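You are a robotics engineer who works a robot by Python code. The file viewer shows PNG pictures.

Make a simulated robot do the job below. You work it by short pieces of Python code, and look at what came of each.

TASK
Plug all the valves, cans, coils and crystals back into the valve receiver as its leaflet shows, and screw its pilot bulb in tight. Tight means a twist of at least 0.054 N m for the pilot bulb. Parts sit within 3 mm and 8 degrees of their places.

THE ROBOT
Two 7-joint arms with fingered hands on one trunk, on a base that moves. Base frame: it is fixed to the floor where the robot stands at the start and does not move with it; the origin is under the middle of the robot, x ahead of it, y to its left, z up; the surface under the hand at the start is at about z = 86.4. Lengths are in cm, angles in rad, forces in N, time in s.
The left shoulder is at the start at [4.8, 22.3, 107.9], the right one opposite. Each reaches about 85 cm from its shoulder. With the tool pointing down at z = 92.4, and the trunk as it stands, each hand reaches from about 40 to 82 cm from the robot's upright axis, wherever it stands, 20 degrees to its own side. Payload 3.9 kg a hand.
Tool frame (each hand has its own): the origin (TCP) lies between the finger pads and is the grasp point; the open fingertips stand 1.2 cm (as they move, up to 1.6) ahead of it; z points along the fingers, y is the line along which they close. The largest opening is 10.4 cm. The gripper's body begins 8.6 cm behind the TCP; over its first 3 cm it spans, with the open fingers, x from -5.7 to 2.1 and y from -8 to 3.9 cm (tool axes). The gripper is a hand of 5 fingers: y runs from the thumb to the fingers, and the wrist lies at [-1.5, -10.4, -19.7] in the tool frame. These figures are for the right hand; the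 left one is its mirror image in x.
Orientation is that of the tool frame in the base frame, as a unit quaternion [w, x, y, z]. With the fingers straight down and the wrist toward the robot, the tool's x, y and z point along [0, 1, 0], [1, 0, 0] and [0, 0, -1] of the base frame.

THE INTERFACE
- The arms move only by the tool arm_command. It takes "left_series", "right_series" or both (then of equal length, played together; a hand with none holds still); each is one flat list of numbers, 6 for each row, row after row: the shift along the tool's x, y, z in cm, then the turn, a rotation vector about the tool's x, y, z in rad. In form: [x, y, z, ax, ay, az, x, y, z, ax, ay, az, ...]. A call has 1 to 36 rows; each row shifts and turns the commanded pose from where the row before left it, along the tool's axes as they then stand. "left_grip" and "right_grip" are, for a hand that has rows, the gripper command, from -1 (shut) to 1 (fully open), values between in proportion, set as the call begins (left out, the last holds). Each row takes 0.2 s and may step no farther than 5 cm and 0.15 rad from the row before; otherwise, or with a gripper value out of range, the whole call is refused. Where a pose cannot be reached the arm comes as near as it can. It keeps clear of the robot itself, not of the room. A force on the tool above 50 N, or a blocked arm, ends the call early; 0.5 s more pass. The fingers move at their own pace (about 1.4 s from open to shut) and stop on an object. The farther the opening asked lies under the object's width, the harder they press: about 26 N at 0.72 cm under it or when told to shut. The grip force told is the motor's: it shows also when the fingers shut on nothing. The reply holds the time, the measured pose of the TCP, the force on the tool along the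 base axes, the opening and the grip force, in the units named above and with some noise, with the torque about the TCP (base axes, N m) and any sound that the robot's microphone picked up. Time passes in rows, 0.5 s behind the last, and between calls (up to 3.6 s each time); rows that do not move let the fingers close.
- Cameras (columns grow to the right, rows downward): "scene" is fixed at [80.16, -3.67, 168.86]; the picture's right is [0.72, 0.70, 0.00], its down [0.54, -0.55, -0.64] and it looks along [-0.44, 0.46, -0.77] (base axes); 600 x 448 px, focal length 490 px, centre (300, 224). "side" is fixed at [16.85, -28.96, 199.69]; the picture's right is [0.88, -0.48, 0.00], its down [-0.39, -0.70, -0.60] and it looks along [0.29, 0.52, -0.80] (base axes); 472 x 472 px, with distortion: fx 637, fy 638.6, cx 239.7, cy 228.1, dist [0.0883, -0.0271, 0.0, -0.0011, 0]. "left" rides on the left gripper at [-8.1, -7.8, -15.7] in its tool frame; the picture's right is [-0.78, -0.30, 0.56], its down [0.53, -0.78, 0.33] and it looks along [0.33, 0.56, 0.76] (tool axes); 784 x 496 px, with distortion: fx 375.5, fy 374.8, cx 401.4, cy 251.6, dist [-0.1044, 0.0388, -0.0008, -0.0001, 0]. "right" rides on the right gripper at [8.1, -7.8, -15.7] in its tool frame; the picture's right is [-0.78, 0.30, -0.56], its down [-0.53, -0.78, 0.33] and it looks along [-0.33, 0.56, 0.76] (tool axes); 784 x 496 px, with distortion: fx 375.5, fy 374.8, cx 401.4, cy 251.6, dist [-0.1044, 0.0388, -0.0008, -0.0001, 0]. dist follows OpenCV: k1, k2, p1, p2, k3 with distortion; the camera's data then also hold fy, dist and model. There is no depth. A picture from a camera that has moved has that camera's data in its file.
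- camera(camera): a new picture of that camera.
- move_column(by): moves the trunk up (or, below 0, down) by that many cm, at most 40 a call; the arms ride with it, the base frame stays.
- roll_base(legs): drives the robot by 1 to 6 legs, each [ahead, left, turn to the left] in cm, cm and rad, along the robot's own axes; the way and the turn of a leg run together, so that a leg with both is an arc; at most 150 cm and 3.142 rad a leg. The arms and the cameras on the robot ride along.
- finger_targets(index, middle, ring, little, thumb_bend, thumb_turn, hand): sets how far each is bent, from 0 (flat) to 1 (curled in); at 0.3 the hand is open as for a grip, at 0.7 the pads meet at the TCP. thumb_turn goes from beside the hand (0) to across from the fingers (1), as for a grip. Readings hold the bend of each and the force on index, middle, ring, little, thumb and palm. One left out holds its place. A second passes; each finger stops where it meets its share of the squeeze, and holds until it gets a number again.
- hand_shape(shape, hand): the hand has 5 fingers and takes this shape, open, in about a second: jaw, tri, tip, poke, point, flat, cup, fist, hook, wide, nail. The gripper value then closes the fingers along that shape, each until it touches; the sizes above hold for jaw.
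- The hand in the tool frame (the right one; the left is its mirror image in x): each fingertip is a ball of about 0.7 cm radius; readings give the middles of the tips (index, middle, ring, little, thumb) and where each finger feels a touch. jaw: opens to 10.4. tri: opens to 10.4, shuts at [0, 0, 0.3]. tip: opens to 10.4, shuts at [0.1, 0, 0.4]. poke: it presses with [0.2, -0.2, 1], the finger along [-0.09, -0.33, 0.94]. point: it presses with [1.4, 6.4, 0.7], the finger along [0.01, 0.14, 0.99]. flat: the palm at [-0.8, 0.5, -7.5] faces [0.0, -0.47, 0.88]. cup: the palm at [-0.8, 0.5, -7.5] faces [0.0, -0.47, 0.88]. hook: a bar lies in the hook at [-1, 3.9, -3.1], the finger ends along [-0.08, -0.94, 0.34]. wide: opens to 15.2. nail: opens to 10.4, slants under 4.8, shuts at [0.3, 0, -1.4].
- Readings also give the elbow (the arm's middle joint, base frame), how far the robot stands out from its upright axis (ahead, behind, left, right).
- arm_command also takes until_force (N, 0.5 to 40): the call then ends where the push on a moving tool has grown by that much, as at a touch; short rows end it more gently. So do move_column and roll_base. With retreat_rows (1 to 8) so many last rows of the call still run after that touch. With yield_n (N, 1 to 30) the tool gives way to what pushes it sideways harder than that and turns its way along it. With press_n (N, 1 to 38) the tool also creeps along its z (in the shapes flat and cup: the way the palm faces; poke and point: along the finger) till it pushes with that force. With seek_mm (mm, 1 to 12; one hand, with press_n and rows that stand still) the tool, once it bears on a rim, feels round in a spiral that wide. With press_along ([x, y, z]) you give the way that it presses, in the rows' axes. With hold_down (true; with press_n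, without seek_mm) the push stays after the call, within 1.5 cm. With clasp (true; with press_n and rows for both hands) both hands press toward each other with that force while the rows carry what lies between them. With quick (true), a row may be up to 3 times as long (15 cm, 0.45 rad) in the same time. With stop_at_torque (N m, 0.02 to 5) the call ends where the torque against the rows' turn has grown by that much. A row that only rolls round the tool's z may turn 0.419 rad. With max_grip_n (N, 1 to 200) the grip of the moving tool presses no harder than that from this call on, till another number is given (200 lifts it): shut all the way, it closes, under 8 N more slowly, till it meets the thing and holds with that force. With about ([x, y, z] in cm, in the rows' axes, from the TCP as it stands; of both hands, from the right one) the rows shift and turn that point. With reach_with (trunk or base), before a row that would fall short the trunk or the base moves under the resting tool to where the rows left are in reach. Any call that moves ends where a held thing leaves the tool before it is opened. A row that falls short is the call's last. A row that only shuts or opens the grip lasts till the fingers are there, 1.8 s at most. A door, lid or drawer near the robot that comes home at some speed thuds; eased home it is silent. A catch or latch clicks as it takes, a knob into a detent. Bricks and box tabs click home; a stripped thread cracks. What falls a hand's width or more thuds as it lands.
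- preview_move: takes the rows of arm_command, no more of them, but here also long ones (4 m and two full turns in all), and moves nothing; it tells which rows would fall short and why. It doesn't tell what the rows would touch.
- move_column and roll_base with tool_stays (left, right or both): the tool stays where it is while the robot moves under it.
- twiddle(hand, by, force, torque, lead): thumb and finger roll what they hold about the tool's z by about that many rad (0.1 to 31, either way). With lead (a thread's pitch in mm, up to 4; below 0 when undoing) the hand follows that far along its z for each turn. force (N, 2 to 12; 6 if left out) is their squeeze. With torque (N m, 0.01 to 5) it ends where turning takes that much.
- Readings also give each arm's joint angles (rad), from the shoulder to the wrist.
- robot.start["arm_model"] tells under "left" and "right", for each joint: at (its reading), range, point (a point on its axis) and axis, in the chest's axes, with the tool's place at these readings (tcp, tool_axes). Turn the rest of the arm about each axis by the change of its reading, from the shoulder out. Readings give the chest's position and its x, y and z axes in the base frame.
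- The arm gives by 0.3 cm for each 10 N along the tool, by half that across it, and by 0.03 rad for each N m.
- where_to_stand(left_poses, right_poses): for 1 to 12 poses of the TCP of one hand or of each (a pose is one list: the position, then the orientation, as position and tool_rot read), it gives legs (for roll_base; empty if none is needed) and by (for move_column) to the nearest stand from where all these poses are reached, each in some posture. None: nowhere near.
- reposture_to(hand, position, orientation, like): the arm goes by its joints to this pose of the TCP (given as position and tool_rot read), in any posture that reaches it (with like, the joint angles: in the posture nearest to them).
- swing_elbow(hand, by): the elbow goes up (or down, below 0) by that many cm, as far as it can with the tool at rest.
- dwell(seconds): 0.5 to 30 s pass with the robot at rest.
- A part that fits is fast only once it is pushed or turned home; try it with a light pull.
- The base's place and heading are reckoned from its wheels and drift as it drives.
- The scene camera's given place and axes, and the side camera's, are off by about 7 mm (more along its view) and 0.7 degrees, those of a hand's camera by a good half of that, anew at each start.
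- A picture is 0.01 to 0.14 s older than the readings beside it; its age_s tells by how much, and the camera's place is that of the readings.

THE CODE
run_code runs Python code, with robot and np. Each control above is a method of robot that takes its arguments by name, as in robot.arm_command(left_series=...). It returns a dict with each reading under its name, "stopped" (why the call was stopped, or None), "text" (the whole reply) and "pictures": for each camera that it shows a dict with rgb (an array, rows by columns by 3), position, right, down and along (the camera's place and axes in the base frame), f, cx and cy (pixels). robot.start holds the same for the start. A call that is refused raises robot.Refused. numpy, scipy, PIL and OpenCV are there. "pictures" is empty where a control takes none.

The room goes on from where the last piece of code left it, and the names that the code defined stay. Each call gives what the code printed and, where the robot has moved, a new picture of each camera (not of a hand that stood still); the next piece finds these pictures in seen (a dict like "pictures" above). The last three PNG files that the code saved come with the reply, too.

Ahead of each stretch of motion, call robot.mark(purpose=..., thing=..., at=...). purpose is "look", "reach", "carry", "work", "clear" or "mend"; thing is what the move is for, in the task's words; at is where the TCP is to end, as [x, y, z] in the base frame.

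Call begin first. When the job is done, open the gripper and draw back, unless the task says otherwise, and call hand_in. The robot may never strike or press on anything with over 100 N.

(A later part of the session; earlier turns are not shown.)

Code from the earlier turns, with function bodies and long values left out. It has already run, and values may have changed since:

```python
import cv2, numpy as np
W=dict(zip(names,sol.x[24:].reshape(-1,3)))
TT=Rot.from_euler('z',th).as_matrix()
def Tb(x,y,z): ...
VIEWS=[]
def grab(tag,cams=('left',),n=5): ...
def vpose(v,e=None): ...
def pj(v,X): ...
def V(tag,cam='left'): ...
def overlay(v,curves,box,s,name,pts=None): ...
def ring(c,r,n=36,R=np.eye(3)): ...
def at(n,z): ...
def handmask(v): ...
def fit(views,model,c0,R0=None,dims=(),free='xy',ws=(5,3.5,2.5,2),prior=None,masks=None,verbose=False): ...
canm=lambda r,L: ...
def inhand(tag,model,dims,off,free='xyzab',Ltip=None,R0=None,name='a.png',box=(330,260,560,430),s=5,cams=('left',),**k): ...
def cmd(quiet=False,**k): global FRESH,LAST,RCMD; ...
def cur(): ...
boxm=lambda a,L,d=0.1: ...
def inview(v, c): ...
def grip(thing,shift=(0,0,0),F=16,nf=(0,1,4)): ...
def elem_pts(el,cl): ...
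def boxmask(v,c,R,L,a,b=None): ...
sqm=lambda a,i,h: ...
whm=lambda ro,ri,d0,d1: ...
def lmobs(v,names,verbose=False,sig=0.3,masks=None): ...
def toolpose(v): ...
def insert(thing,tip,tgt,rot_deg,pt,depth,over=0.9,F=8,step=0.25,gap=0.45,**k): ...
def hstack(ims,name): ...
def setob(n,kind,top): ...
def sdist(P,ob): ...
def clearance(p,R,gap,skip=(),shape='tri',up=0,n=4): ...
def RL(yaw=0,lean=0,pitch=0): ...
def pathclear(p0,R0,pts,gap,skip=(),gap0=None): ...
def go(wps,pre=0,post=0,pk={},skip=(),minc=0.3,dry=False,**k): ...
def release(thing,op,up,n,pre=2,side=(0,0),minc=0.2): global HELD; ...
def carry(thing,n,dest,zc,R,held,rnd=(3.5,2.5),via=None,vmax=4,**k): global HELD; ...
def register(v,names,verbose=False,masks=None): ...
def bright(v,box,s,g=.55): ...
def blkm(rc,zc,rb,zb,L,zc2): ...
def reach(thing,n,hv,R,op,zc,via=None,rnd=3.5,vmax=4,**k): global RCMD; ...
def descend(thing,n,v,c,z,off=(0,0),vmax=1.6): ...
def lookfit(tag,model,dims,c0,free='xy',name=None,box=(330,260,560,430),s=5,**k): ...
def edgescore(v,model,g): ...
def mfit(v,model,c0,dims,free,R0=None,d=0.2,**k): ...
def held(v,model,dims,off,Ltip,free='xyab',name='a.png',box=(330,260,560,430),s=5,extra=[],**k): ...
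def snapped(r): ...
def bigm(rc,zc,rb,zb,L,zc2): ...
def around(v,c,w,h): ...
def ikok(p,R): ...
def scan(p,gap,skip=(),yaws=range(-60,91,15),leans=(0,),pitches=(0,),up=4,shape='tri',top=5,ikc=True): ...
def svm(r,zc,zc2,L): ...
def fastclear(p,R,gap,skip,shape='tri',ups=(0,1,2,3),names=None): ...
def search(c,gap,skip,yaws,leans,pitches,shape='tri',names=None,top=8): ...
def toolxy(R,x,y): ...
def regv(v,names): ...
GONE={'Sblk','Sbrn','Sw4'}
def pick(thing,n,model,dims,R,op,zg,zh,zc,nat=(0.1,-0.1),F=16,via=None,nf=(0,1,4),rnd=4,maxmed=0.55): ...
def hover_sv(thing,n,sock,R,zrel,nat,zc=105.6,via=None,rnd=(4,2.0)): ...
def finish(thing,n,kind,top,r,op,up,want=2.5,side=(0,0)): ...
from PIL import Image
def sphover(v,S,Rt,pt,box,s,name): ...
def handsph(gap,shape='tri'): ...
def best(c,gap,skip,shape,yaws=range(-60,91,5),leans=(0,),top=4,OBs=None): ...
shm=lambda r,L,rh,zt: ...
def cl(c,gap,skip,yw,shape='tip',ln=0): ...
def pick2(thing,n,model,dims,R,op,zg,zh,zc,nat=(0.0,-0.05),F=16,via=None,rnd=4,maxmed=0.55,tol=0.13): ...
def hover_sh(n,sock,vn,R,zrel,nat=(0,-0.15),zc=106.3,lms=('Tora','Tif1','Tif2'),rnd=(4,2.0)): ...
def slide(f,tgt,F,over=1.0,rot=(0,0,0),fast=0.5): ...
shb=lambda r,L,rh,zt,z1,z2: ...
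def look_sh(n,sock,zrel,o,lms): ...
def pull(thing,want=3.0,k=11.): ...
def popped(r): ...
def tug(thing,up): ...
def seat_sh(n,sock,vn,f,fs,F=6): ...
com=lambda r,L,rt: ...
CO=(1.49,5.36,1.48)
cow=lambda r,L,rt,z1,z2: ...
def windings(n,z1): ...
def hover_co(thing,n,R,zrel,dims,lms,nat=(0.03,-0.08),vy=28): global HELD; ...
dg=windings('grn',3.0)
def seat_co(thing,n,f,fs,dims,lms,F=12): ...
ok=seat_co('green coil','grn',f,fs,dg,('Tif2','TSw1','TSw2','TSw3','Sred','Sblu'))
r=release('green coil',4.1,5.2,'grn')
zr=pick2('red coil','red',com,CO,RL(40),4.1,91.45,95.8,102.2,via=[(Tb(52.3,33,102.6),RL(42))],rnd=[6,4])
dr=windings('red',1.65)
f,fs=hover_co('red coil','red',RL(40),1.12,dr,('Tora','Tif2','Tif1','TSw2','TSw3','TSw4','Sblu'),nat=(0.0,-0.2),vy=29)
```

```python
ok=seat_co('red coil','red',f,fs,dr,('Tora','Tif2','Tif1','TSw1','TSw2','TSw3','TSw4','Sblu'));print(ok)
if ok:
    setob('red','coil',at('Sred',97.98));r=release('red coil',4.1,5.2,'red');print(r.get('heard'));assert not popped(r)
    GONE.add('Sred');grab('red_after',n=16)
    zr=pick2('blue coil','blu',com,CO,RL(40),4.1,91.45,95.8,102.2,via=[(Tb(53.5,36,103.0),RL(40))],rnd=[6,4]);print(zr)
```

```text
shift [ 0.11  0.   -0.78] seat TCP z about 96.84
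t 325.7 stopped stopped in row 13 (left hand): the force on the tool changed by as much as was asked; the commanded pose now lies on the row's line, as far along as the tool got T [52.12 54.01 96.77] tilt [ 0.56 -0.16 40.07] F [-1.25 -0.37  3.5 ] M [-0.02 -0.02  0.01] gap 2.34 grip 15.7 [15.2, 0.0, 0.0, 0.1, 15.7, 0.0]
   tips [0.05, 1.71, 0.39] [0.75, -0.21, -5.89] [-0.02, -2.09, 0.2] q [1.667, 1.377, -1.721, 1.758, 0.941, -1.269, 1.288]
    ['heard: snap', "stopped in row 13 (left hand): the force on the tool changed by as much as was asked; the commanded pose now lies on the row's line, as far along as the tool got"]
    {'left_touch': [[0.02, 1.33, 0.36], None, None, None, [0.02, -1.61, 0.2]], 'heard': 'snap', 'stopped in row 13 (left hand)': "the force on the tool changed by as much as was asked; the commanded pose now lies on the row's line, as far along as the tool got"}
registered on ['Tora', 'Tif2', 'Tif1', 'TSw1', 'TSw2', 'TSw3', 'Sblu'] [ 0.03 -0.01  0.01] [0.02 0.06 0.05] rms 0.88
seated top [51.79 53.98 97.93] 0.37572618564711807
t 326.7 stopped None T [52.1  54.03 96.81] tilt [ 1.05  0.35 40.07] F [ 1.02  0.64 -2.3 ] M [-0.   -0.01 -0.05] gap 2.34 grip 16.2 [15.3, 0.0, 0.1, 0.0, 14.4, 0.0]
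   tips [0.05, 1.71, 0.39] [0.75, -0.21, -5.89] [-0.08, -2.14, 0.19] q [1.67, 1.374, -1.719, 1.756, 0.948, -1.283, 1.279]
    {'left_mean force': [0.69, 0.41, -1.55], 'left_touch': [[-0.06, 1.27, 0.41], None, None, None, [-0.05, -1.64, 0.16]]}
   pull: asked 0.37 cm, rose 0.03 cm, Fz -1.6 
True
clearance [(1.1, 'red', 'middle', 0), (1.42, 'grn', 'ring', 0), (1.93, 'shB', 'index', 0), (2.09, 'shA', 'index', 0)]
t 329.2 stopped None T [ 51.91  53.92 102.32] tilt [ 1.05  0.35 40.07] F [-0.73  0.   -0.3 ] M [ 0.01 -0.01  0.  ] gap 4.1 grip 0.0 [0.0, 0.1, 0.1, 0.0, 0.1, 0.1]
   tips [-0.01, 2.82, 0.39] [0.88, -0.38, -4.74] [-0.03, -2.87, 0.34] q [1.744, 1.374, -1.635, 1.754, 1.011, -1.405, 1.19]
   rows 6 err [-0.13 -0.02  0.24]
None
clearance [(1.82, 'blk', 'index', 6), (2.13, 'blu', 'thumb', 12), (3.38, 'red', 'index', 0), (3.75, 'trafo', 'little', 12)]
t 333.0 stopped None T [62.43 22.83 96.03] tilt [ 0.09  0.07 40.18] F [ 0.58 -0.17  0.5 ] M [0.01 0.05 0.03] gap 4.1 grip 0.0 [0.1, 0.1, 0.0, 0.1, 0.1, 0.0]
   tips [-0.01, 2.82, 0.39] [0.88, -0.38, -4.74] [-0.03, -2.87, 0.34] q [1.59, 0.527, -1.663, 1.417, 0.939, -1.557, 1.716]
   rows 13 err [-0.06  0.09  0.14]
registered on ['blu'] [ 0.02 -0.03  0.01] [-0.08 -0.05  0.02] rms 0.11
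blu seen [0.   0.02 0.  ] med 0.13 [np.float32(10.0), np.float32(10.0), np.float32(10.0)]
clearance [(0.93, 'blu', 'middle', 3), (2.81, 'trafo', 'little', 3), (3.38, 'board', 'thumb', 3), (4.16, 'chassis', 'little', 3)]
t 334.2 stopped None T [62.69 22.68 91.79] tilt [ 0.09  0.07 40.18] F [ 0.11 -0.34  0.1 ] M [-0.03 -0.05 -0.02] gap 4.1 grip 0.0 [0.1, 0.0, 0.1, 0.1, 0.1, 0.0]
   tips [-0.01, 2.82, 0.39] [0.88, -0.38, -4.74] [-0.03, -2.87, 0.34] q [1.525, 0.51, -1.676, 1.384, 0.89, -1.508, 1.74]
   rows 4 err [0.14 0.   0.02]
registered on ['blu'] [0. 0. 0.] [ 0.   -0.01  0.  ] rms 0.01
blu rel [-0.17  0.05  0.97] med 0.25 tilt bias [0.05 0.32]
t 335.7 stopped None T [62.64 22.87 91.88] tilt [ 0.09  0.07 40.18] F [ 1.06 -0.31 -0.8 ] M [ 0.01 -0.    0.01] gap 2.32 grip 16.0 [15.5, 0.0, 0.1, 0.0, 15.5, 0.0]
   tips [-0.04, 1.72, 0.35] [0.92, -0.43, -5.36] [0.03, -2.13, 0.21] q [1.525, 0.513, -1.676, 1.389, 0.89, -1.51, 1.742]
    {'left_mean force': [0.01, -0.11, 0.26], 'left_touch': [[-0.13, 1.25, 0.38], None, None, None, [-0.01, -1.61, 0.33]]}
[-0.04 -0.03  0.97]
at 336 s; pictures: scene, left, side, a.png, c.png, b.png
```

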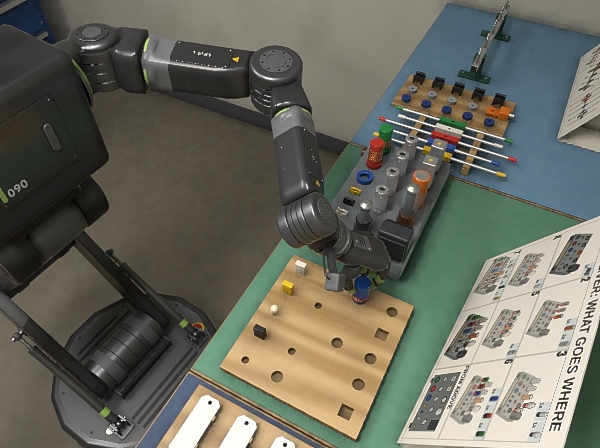

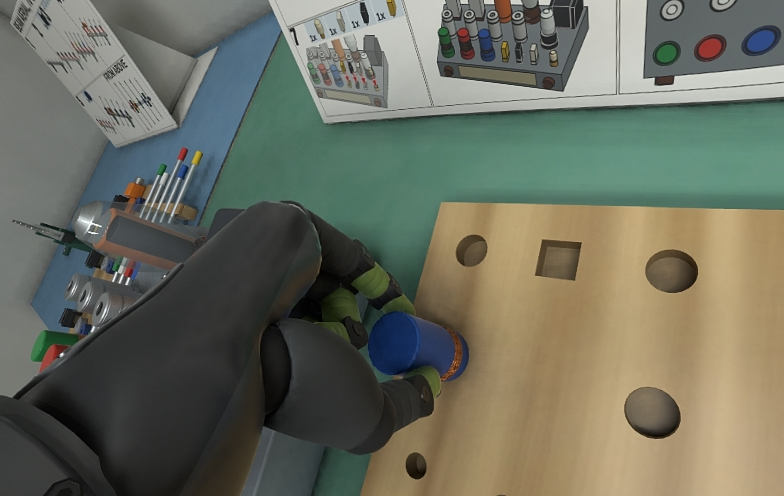

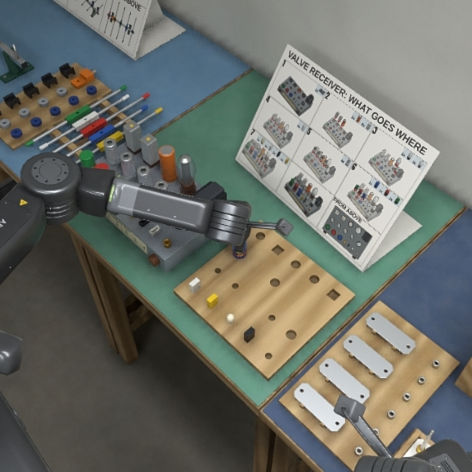

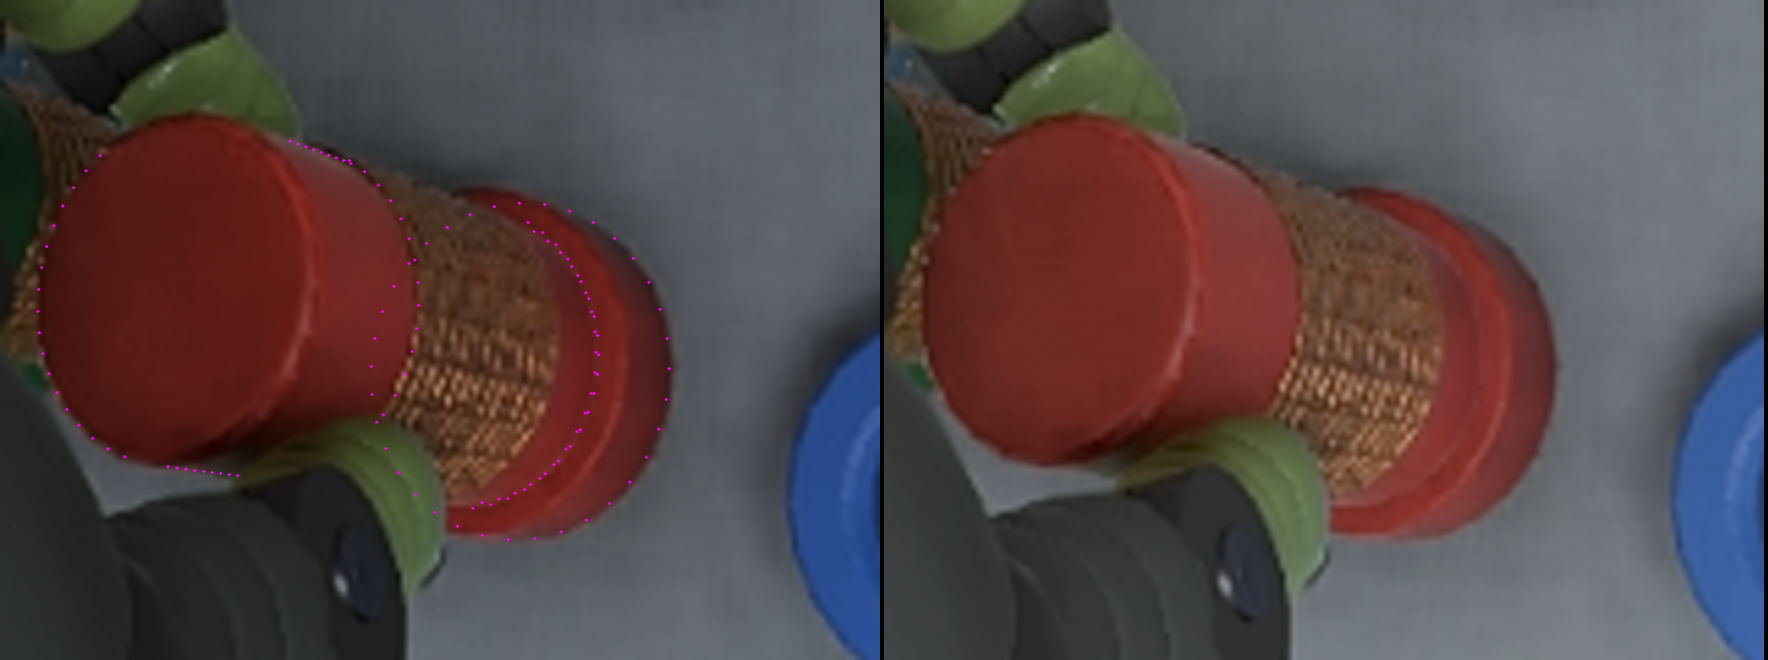

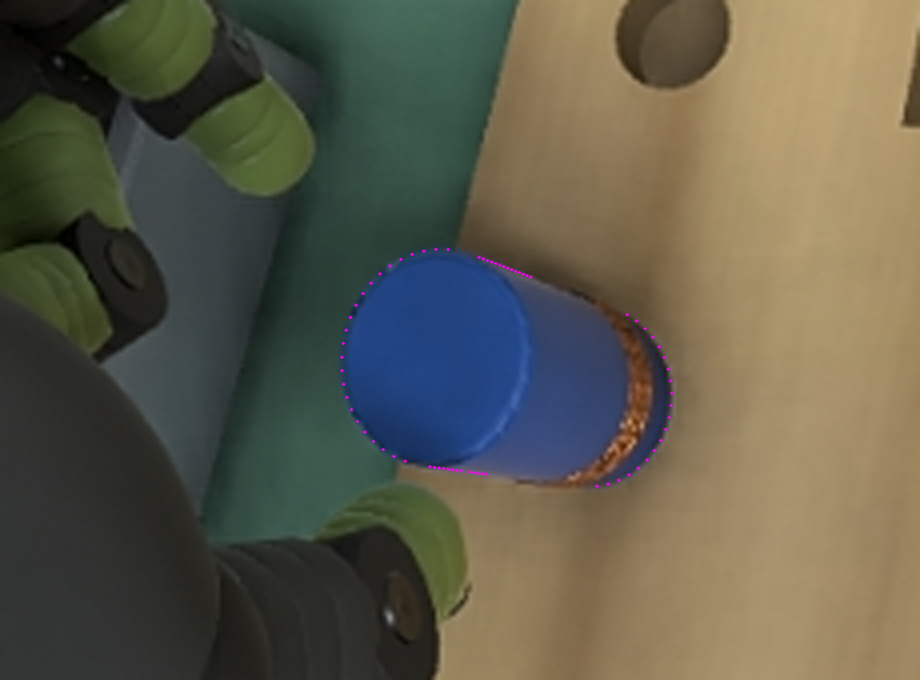

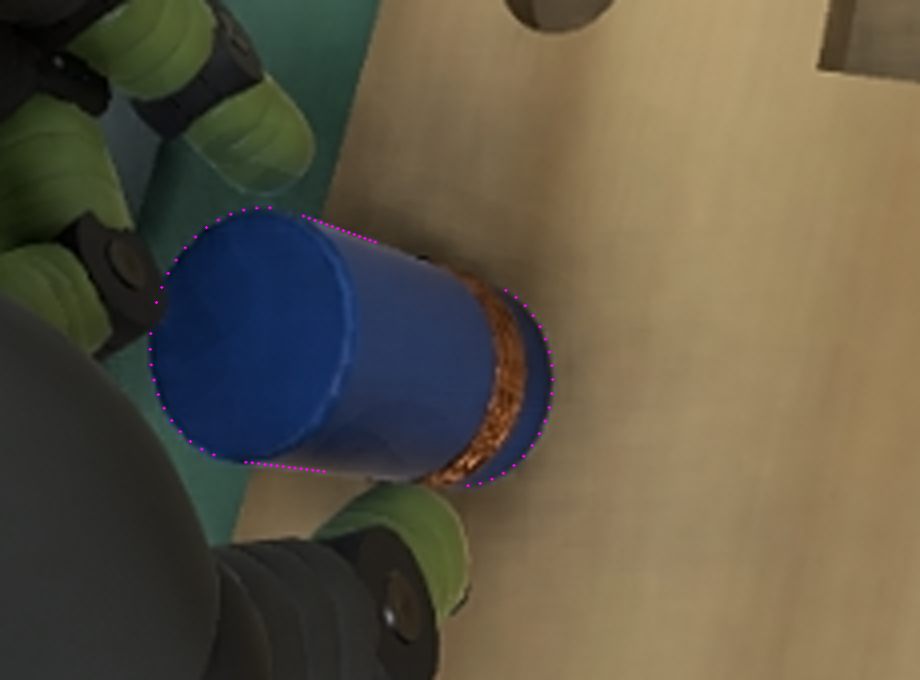

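```python
g=fit([V('blu_pre','left')],cow,W['blu'],dims=CO+(3.5,4.3),free='xy34',ws=(2.5,2));db=tuple(g['dims']);print(db,g['med'])
f,fs=hover_co('blue coil','blu',RL(40),1.0,db,('Tora','Tif2','Tif1','TSw2','TSw3','TSw4'),nat=(0.0,-0.18),vy=29)
```

```text
(np.float64(1.49), np.float64(5.36), np.float64(1.48), np.float64(3.4910481467938292), np.float64(4.323985787681202)) 0.2348967334263632
clearance [(1.82, 'blk', 'held', 8), (1.99, 'chassis', 'held', 15), (2.12, 'blk', 'index', 8), (2.18, 'red', 'held', 15)]
t 340.2 stopped None T [51.84 48.59 98.9 ] tilt [-0.07  0.09 40.18] F [ 0.38 -0.11 -0.1 ] M [ 0.   -0.02 -0.04] gap 2.26 grip 15.8 [14.6, 0.0, 0.0, 0.0, 14.6, 0.0]
   tips [-0.04, 1.72, 0.35] [0.85, -0.19, -5.95] [-0.12, -2.14, 0.38] q [1.599, 1.314, -1.571, 1.857, 0.941, -1.426, 1.379]
    {'left_touch': [[-0.19, 1.32, 0.36], None, None, None, [-0.11, -1.6, 0.3]]}
   rows 16 err [-0.15 -0.09 -0.02]
registered on ['Tora', 'Tif2', 'Tif1', 'TSw2', 'TSw3', 'TSw4'] [0.03 0.06 0.03] [ 0.01 -0.01  0.03] rms 0.33
held: top [51.69 48.55 99.94] rel [-0.06 -0.03  1.  ] tilt [-1.57 -0.29  0.  ] tip [51.72 48.37 93.49] med 0.26 n 97 [np.float32(9.92), np.float32(9.92), np.float32(9.92), np.float32(9.92), np.float32(9.92)]
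socket [51.76 48.51 92.61] [51.79 48.56 92.61] 0.19710813700688457 34
at 340 s; pictures: scene, left, side, a.png
```

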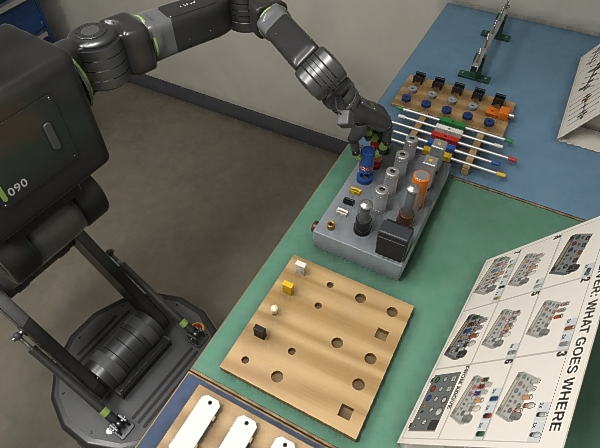

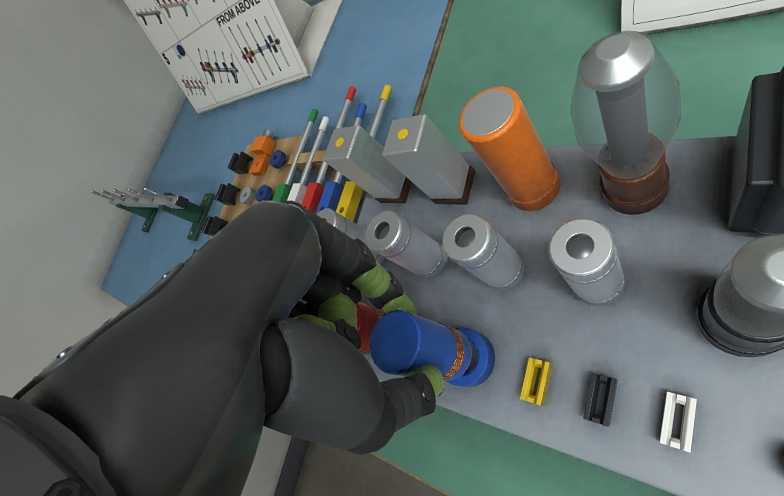

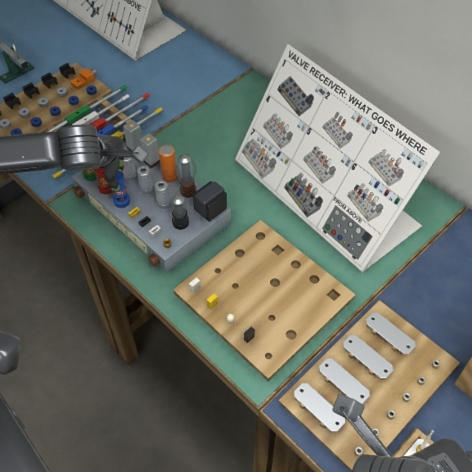

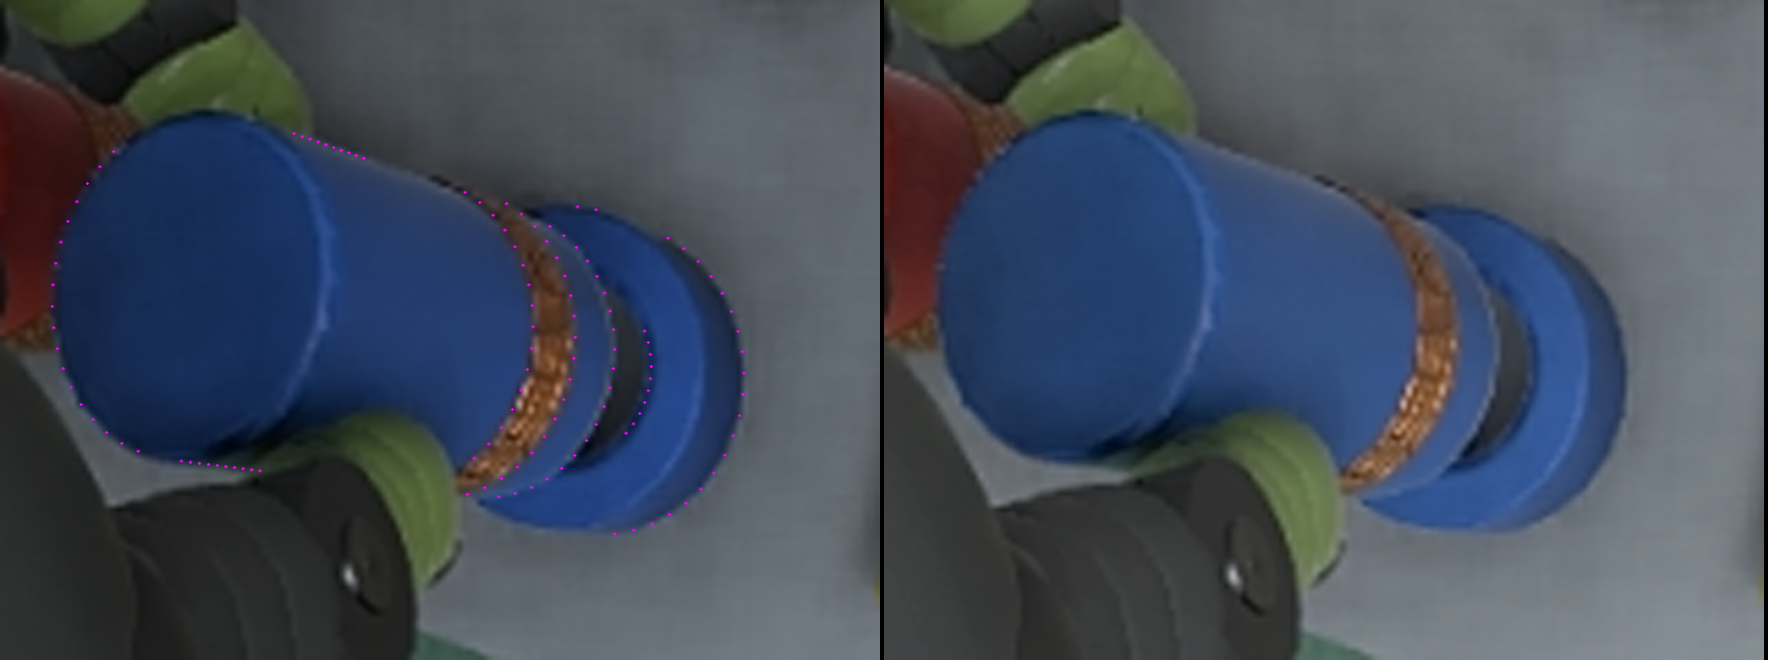

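```python
ok=seat_co('blue coil','blu',f,fs,db,('Tora','Tif2','Tif1','TSw2','TSw3','TSw4'));print(ok)
if ok:
    setob('blu','coil',at('Sblu',97.98));r=release('blue coil',4.1,4.8,'blu');print(r.get('heard'));assert not popped(r)
    GONE.add('Sblu');v=grab('blu_after',n=20)['left'];regv(v,('Tora','Tif2','Tif1','TSw2','TSw3','TSw4'))
    ims=[]
    for t in ('blu_ins','blu_low','blu_after'):
        vv_=V(t,'left');row=[]
        for n in ('Sxy','Sxb','Sxw'):
            c=pj(vv_,at(n,92)[None])[0];box=(int(c[0])-40,min(int(c[1])-40,416),int(c[0])+40,min(int(c[1])+40,496))
            if box[2]>784: box=(704,box[1],784,box[3])
            row.append(bright(vv_,box,7,.6))
        ims.append(np.hstack(row))
    Image.fromarray(np.vstack(ims)).save('b.png')
```

```text
shift [ 0.08  0.01 -0.88] seat TCP z about 96.96
t 343.2 stopped stopped in row 13 (left hand): the force on the tool changed by as much as was asked; the commanded pose now lies on the row's line, as far along as the tool got T [52.02 48.66 97.02] tilt [ 0.98 -0.72 40.29] F [-0.48  0.14  2.7 ] M [-0.02  0.04 -0.03] gap 2.29 grip 16.2 [15.8, 0.0, 0.1, 0.0, 15.7, 0.0]
   tips [-0.04, 1.72, 0.35] [0.85, -0.19, -5.95] [-0.12, -2.14, 0.38] q [1.627, 1.306, -1.663, 1.862, 0.897, -1.389, 1.428]
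    ['heard: snap', "stopped in row 13 (left hand): the force on the tool changed by as much as was asked; the commanded pose now lies on the row's line, as far along as the tool got"]
    {'left_touch': [[-0.13, 1.26, 0.35], None, None, None, [-0.08, -1.63, 0.31]], 'heard': 'snap', 'stopped in row 13 (left hand)': "the force on the tool changed by as much as was asked; the commanded pose now lies on the row's line, as far along as the tool got"}
registered on ['Tora', 'Tif2', 'Tif1', 'TSw2', 'TSw3', 'TSw4'] [-0.03  0.04 -0.03] [-0.06  0.07  0.05] rms 0.38
seated top [51.79 48.56 97.97] 0.2713203737956915
t 344.2 stopped None T [52.02 48.71 97.07] tilt [ 1.4  -0.12 39.93] F [-0.95 -0.77 -1.3 ] M [-0.04  0.02 -0.01] gap 2.25 grip 16.3 [14.5, 0.1, 0.1, 0.0, 15.4, 0.0]
   tips [-0.04, 1.72, 0.35] [0.85, -0.19, -5.95] [-0.22, -2.1, 0.34] q [1.628, 1.304, -1.66, 1.857, 0.908, -1.396, 1.408]
    {'left_mean force': [-0.51, -0.44, -1.22], 'left_touch': [[-0.11, 1.29, 0.41], None, None, None, [-0.2, -1.64, 0.31]]}
   pull: asked 0.31 cm, rose 0.03 cm, Fz -1.2 
True
clearance [(1.25, 'blu', 'middle', 0), (1.61, 'red', 'ring', 0), (1.86, 'shB', 'index', 0), (2.36, 'shC', 'index', 0)]
t 346.9 stopped None T [ 52.05  48.53 101.92] tilt [ 1.4  -0.12 39.93] F [ 0.55  0.47 -0.3 ] M [-0.05  0.02  0.  ] gap 3.93 grip 0.1 [0.1, 0.0, 0.1, 0.1, 0.0, 0.1]
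   tips [0.02, 2.76, 0.43] [0.96, -0.42, -4.7] [-0.08, -2.94, 0.27] q [1.698, 1.3, -1.588, 1.854, 0.974, -1.497, 1.332]
   rows 6 err [ 0.03 -0.08  0.08]
None
registered on ['Tora', 'Tif2', 'Tif1', 'TSw2', 'TSw3', 'TSw4'] [ 0.02 -0.    0.02] [-0.04  0.01 -0.05] rms 0.31
at 347 s; pictures: scene, left, side, a.png, b.png
```

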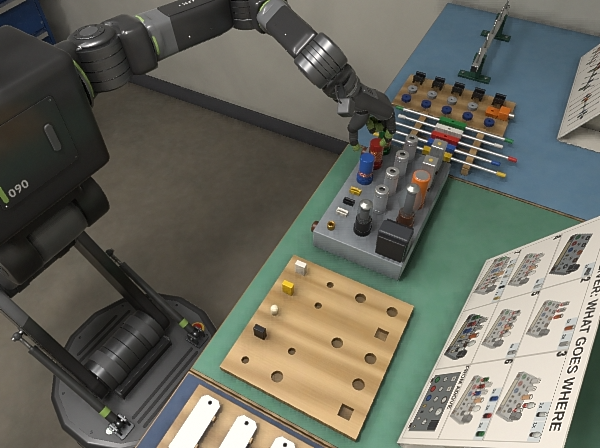

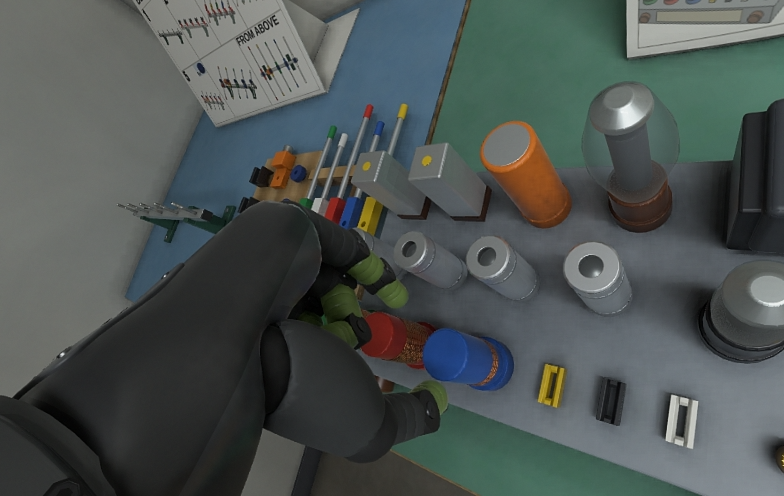

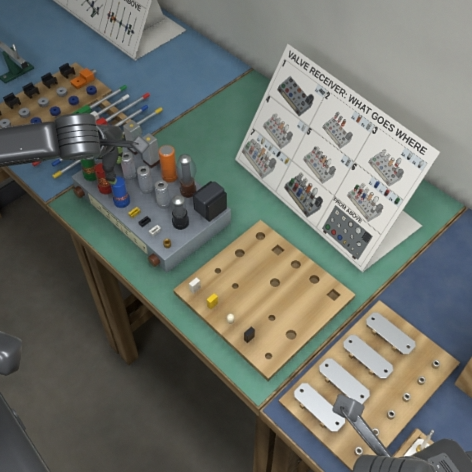

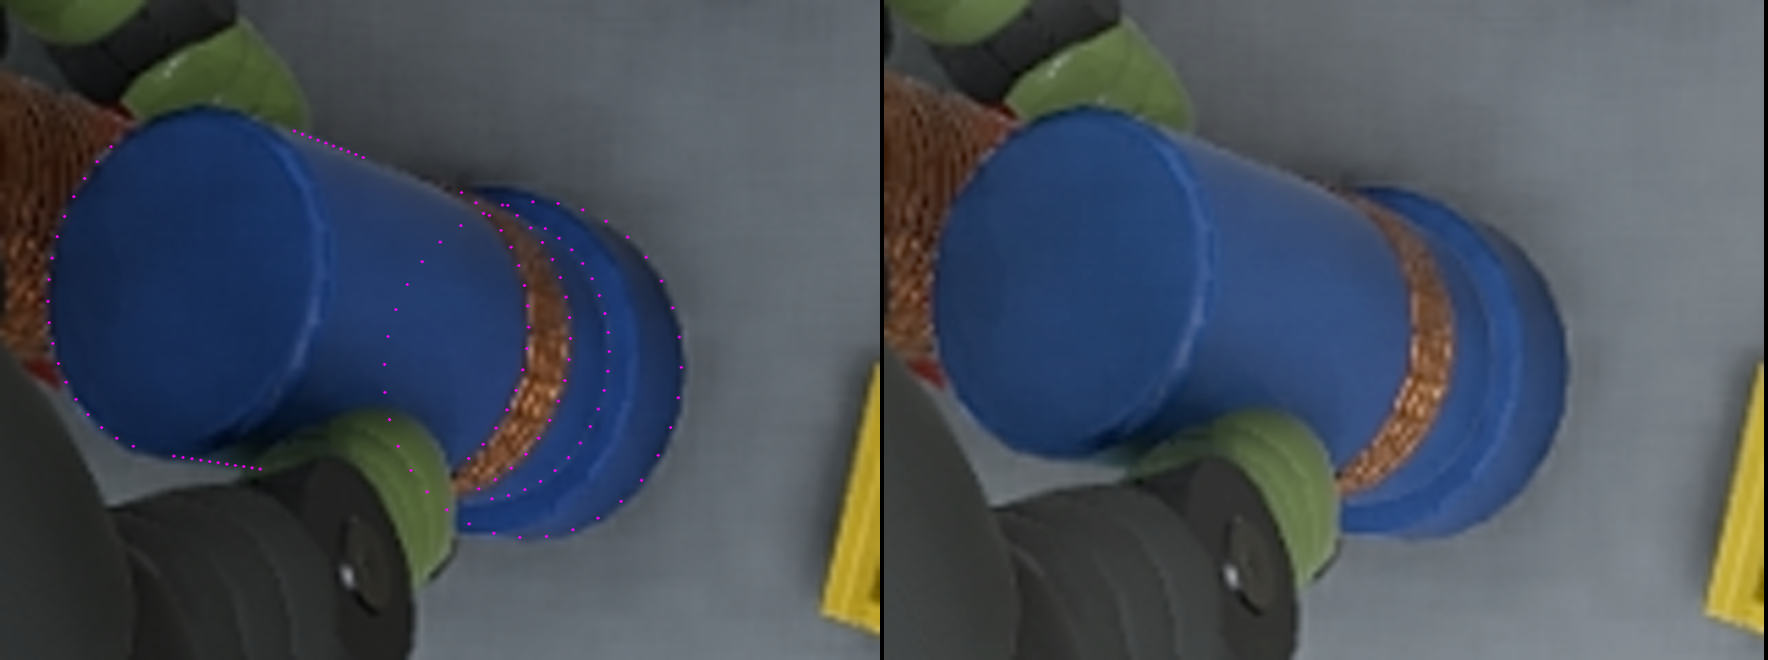

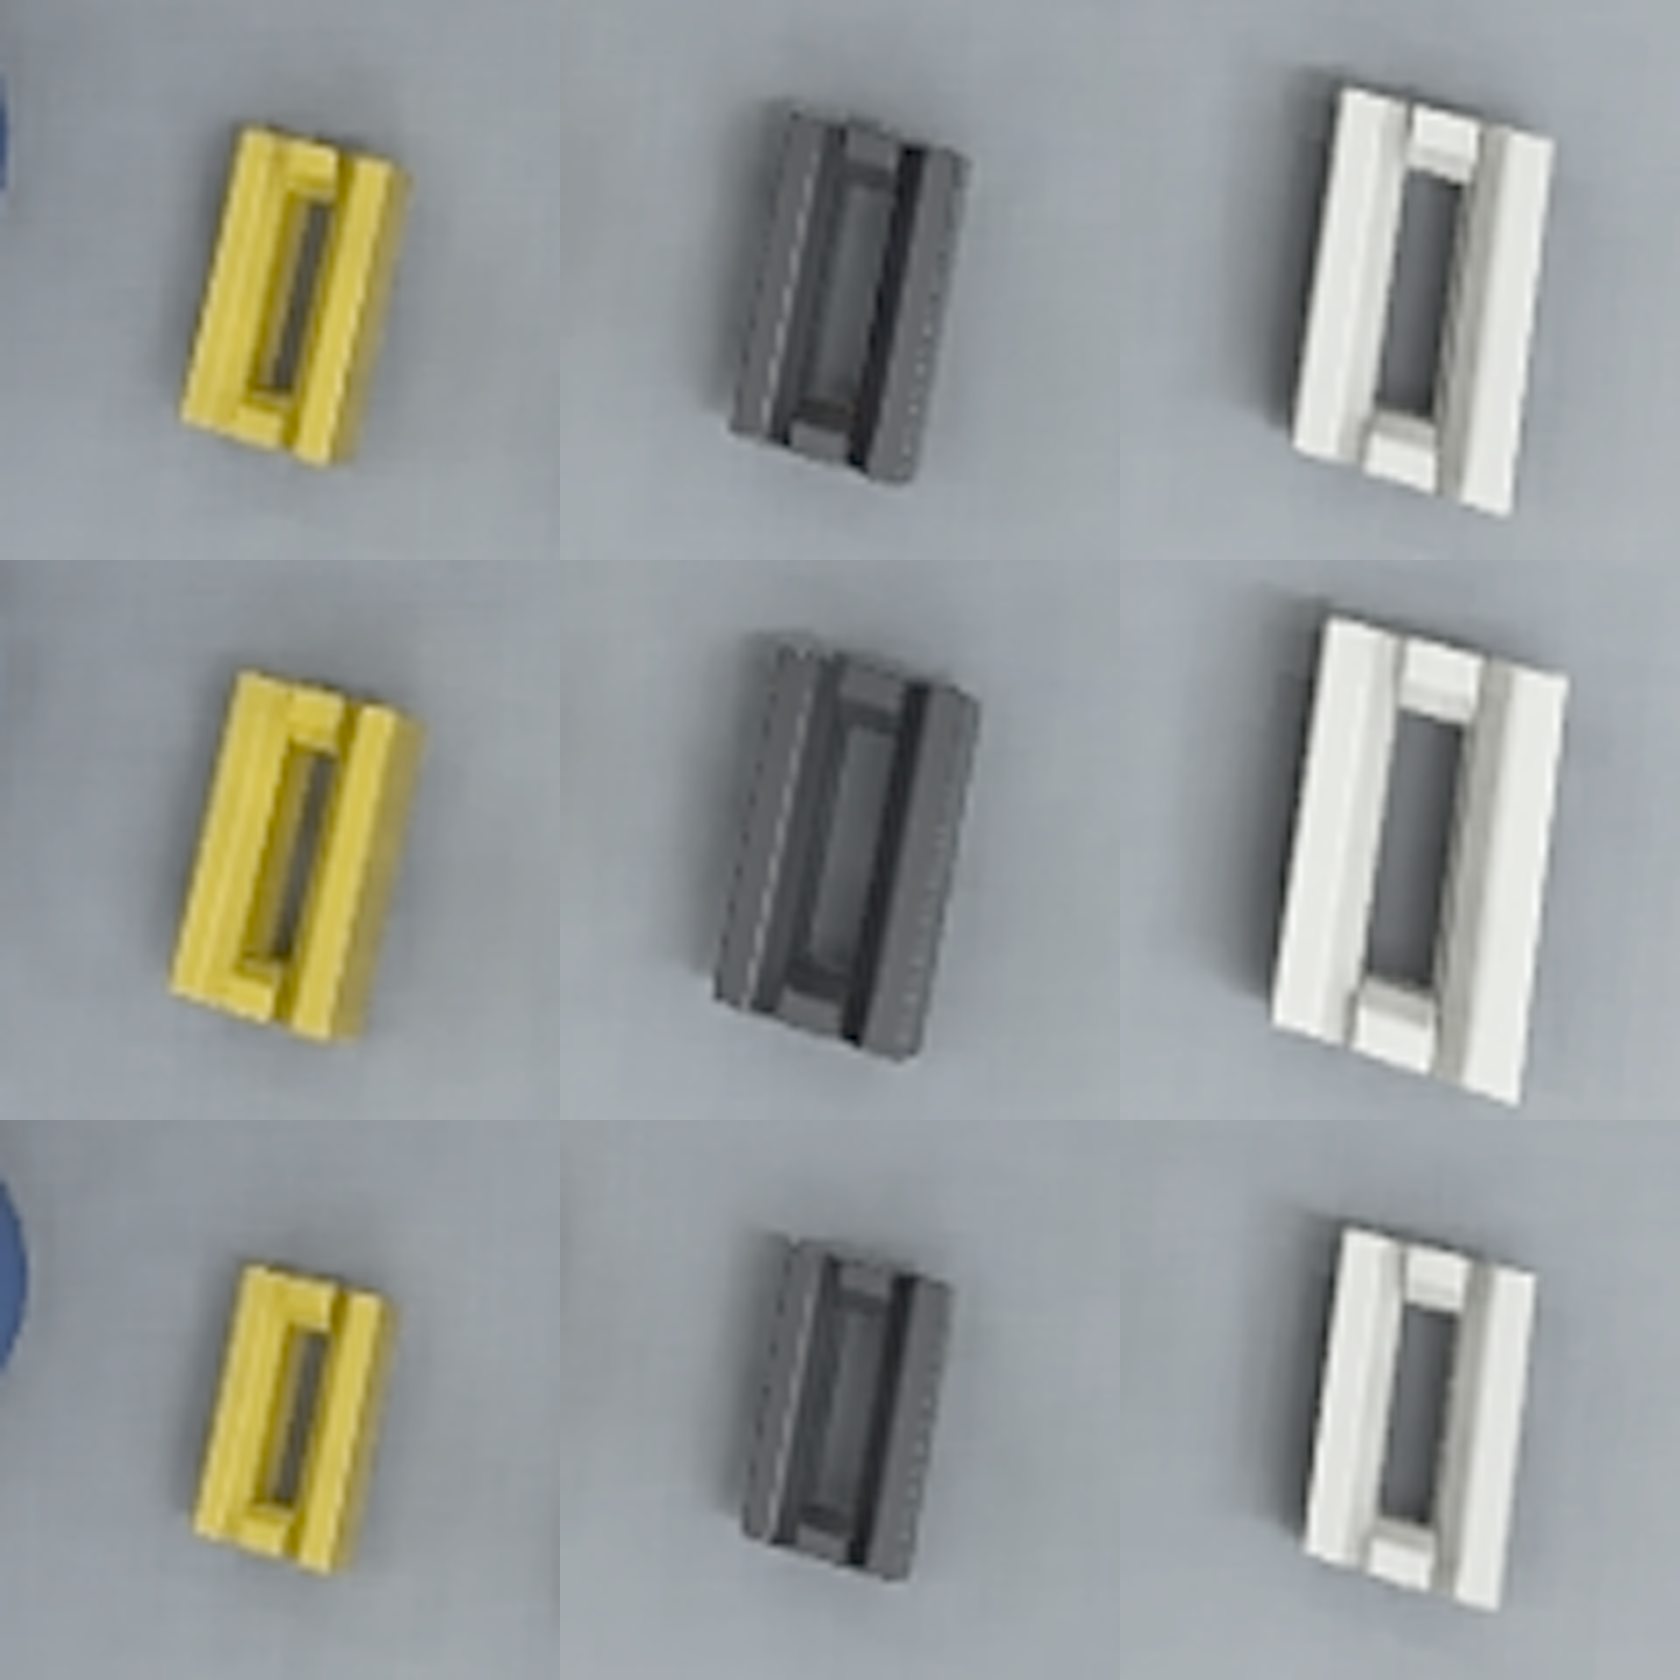

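```python
regv(V('red_after','left'),('Tora','Tif2','Tif1','TSw2','TSw3','TSw4','Sblu'))
xsm=lambda a,b,h,ai,bi,ch:[('box',-h,0,a,b),('inbox',-h,-ch,ai,bi)]
def infr(v,p,mg=25):
    u=pj(v,p[None])[0];return mg<u[0]<784-mg and mg<u[1]<496-mg and handmask(v)[int(u[1]),int(u[0])]==0
tags=['blu_ins','blu_low','blu_after','red_ins','red_low','red_after','shD_ins','shD_after','shC_ins','shC_low','v3_in','now']
ims=[]
for n,y in (('Sxy',43.95),('Sxb',40.5),('Sxw',37.1)):
    c0=Tb(51.6,y,92.25);vs=[V(t,'left') for t in tags];vs=[v for v in vs if 'de' in v and infr(v,c0)]
    g=fit(vs,xsm,c0,dims=(1.2,.6,.72,.8,.22,.15),free='xyzc012345',ws=(4,3,2,1.5));print(n,[v['tag'] for v in vs],g['c']@TT,np.degrees(g['x'][5]),g['dims'],g['med'],g['n'])
    row=[]
    for i in (1,2,-1):
        c=pj(vs[i],c0[None])[0];x0=int(np.clip(c[0]-40,0,704));y0=int(np.clip(c[1]-40,0,416));row.append(overlay(vs[i],[g['pts'][i]],(x0,y0,x0+80,y0+80),7,None))
    ims.append(np.hstack(row));W[n+'_fit']=g['c']
Image.fromarray(np.vstack(ims)).save('a.png')
for n in ('xw','xy','xb','bulb'):
    print(n,[(v['tag'],np.round(pj(v,W[n][None])[0]),round(float(np.linalg.norm(vpose(v)[1]-W[n])),1),'de' in v) for v in VIEWS if v['cam']=='left' and ((W[n]-vpose(v)[1])@vpose(v)[0])[2]>5 and infr(v,W[n],15)])
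```

```text
registered on ['Tora', 'Tif2', 'Tif1', 'TSw2', 'TSw3', 'TSw4'] [ 0.05 -0.02  0.04] [-0.08 -0.   -0.06] rms 0.55
Sxy ['blu_ins', 'blu_low', 'blu_after', 'red_ins', 'red_low', 'red_after', 'shD_ins'] [51.57 43.91 92.35] 0.12159939250853807 [1.19 0.59 0.09 0.79 0.18 0.27] 0.17642548732281413 480
Sxb ['blu_ins', 'blu_low', 'blu_after', 'red_ins', 'red_low', 'red_after', 'shD_ins', 'shD_after'] [51.56 40.5  92.32] 0.036865029553820226 [1.19 0.6  0.85 0.8  0.25 0.98] 0.29662384038942285 539
Sxw ['blu_ins', 'blu_low', 'blu_after'] [51.55 37.08 92.35] 0.0392189425089176 [1.19 0.59 0.24 0.79 0.18 0.27] 0.1226531374483488 214
Traceback (most recent call last):
  File "code129", line 16, in <module>
    print(n,[(v['tag'],np.round(pj(v,W[n][None])[0]),round(float(np.linalg.norm(vpose(v)[1]-W[n])),1),'de' in v) for v in VIEWS if v['cam']=='left' and ((W[n]-vpose(v)[1])@vpose(v)[0])[2]>5 and infr(v,W[n],15)])
                                                                                                                                                                                                  ~~~~^^^^^^^^^^^
  File "code129", line 4, in infr
    u=pj(v,p[None])[0];return mg<u[0]<784-mg and mg<u[1]<496-mg and handmask(v)[int(u[1]),int(u[0])]==0
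                                                                    ~~~~~~~~^^^
  File "code28", line 6, in handmask
    T_=[np.array(t) for t in v['last']['left_fingertips']];c=Ht+HR@CE2['left'][3:]
                             ~^^^^^^^^
KeyError: 'last'
at 347 s; pictures: a.png
```

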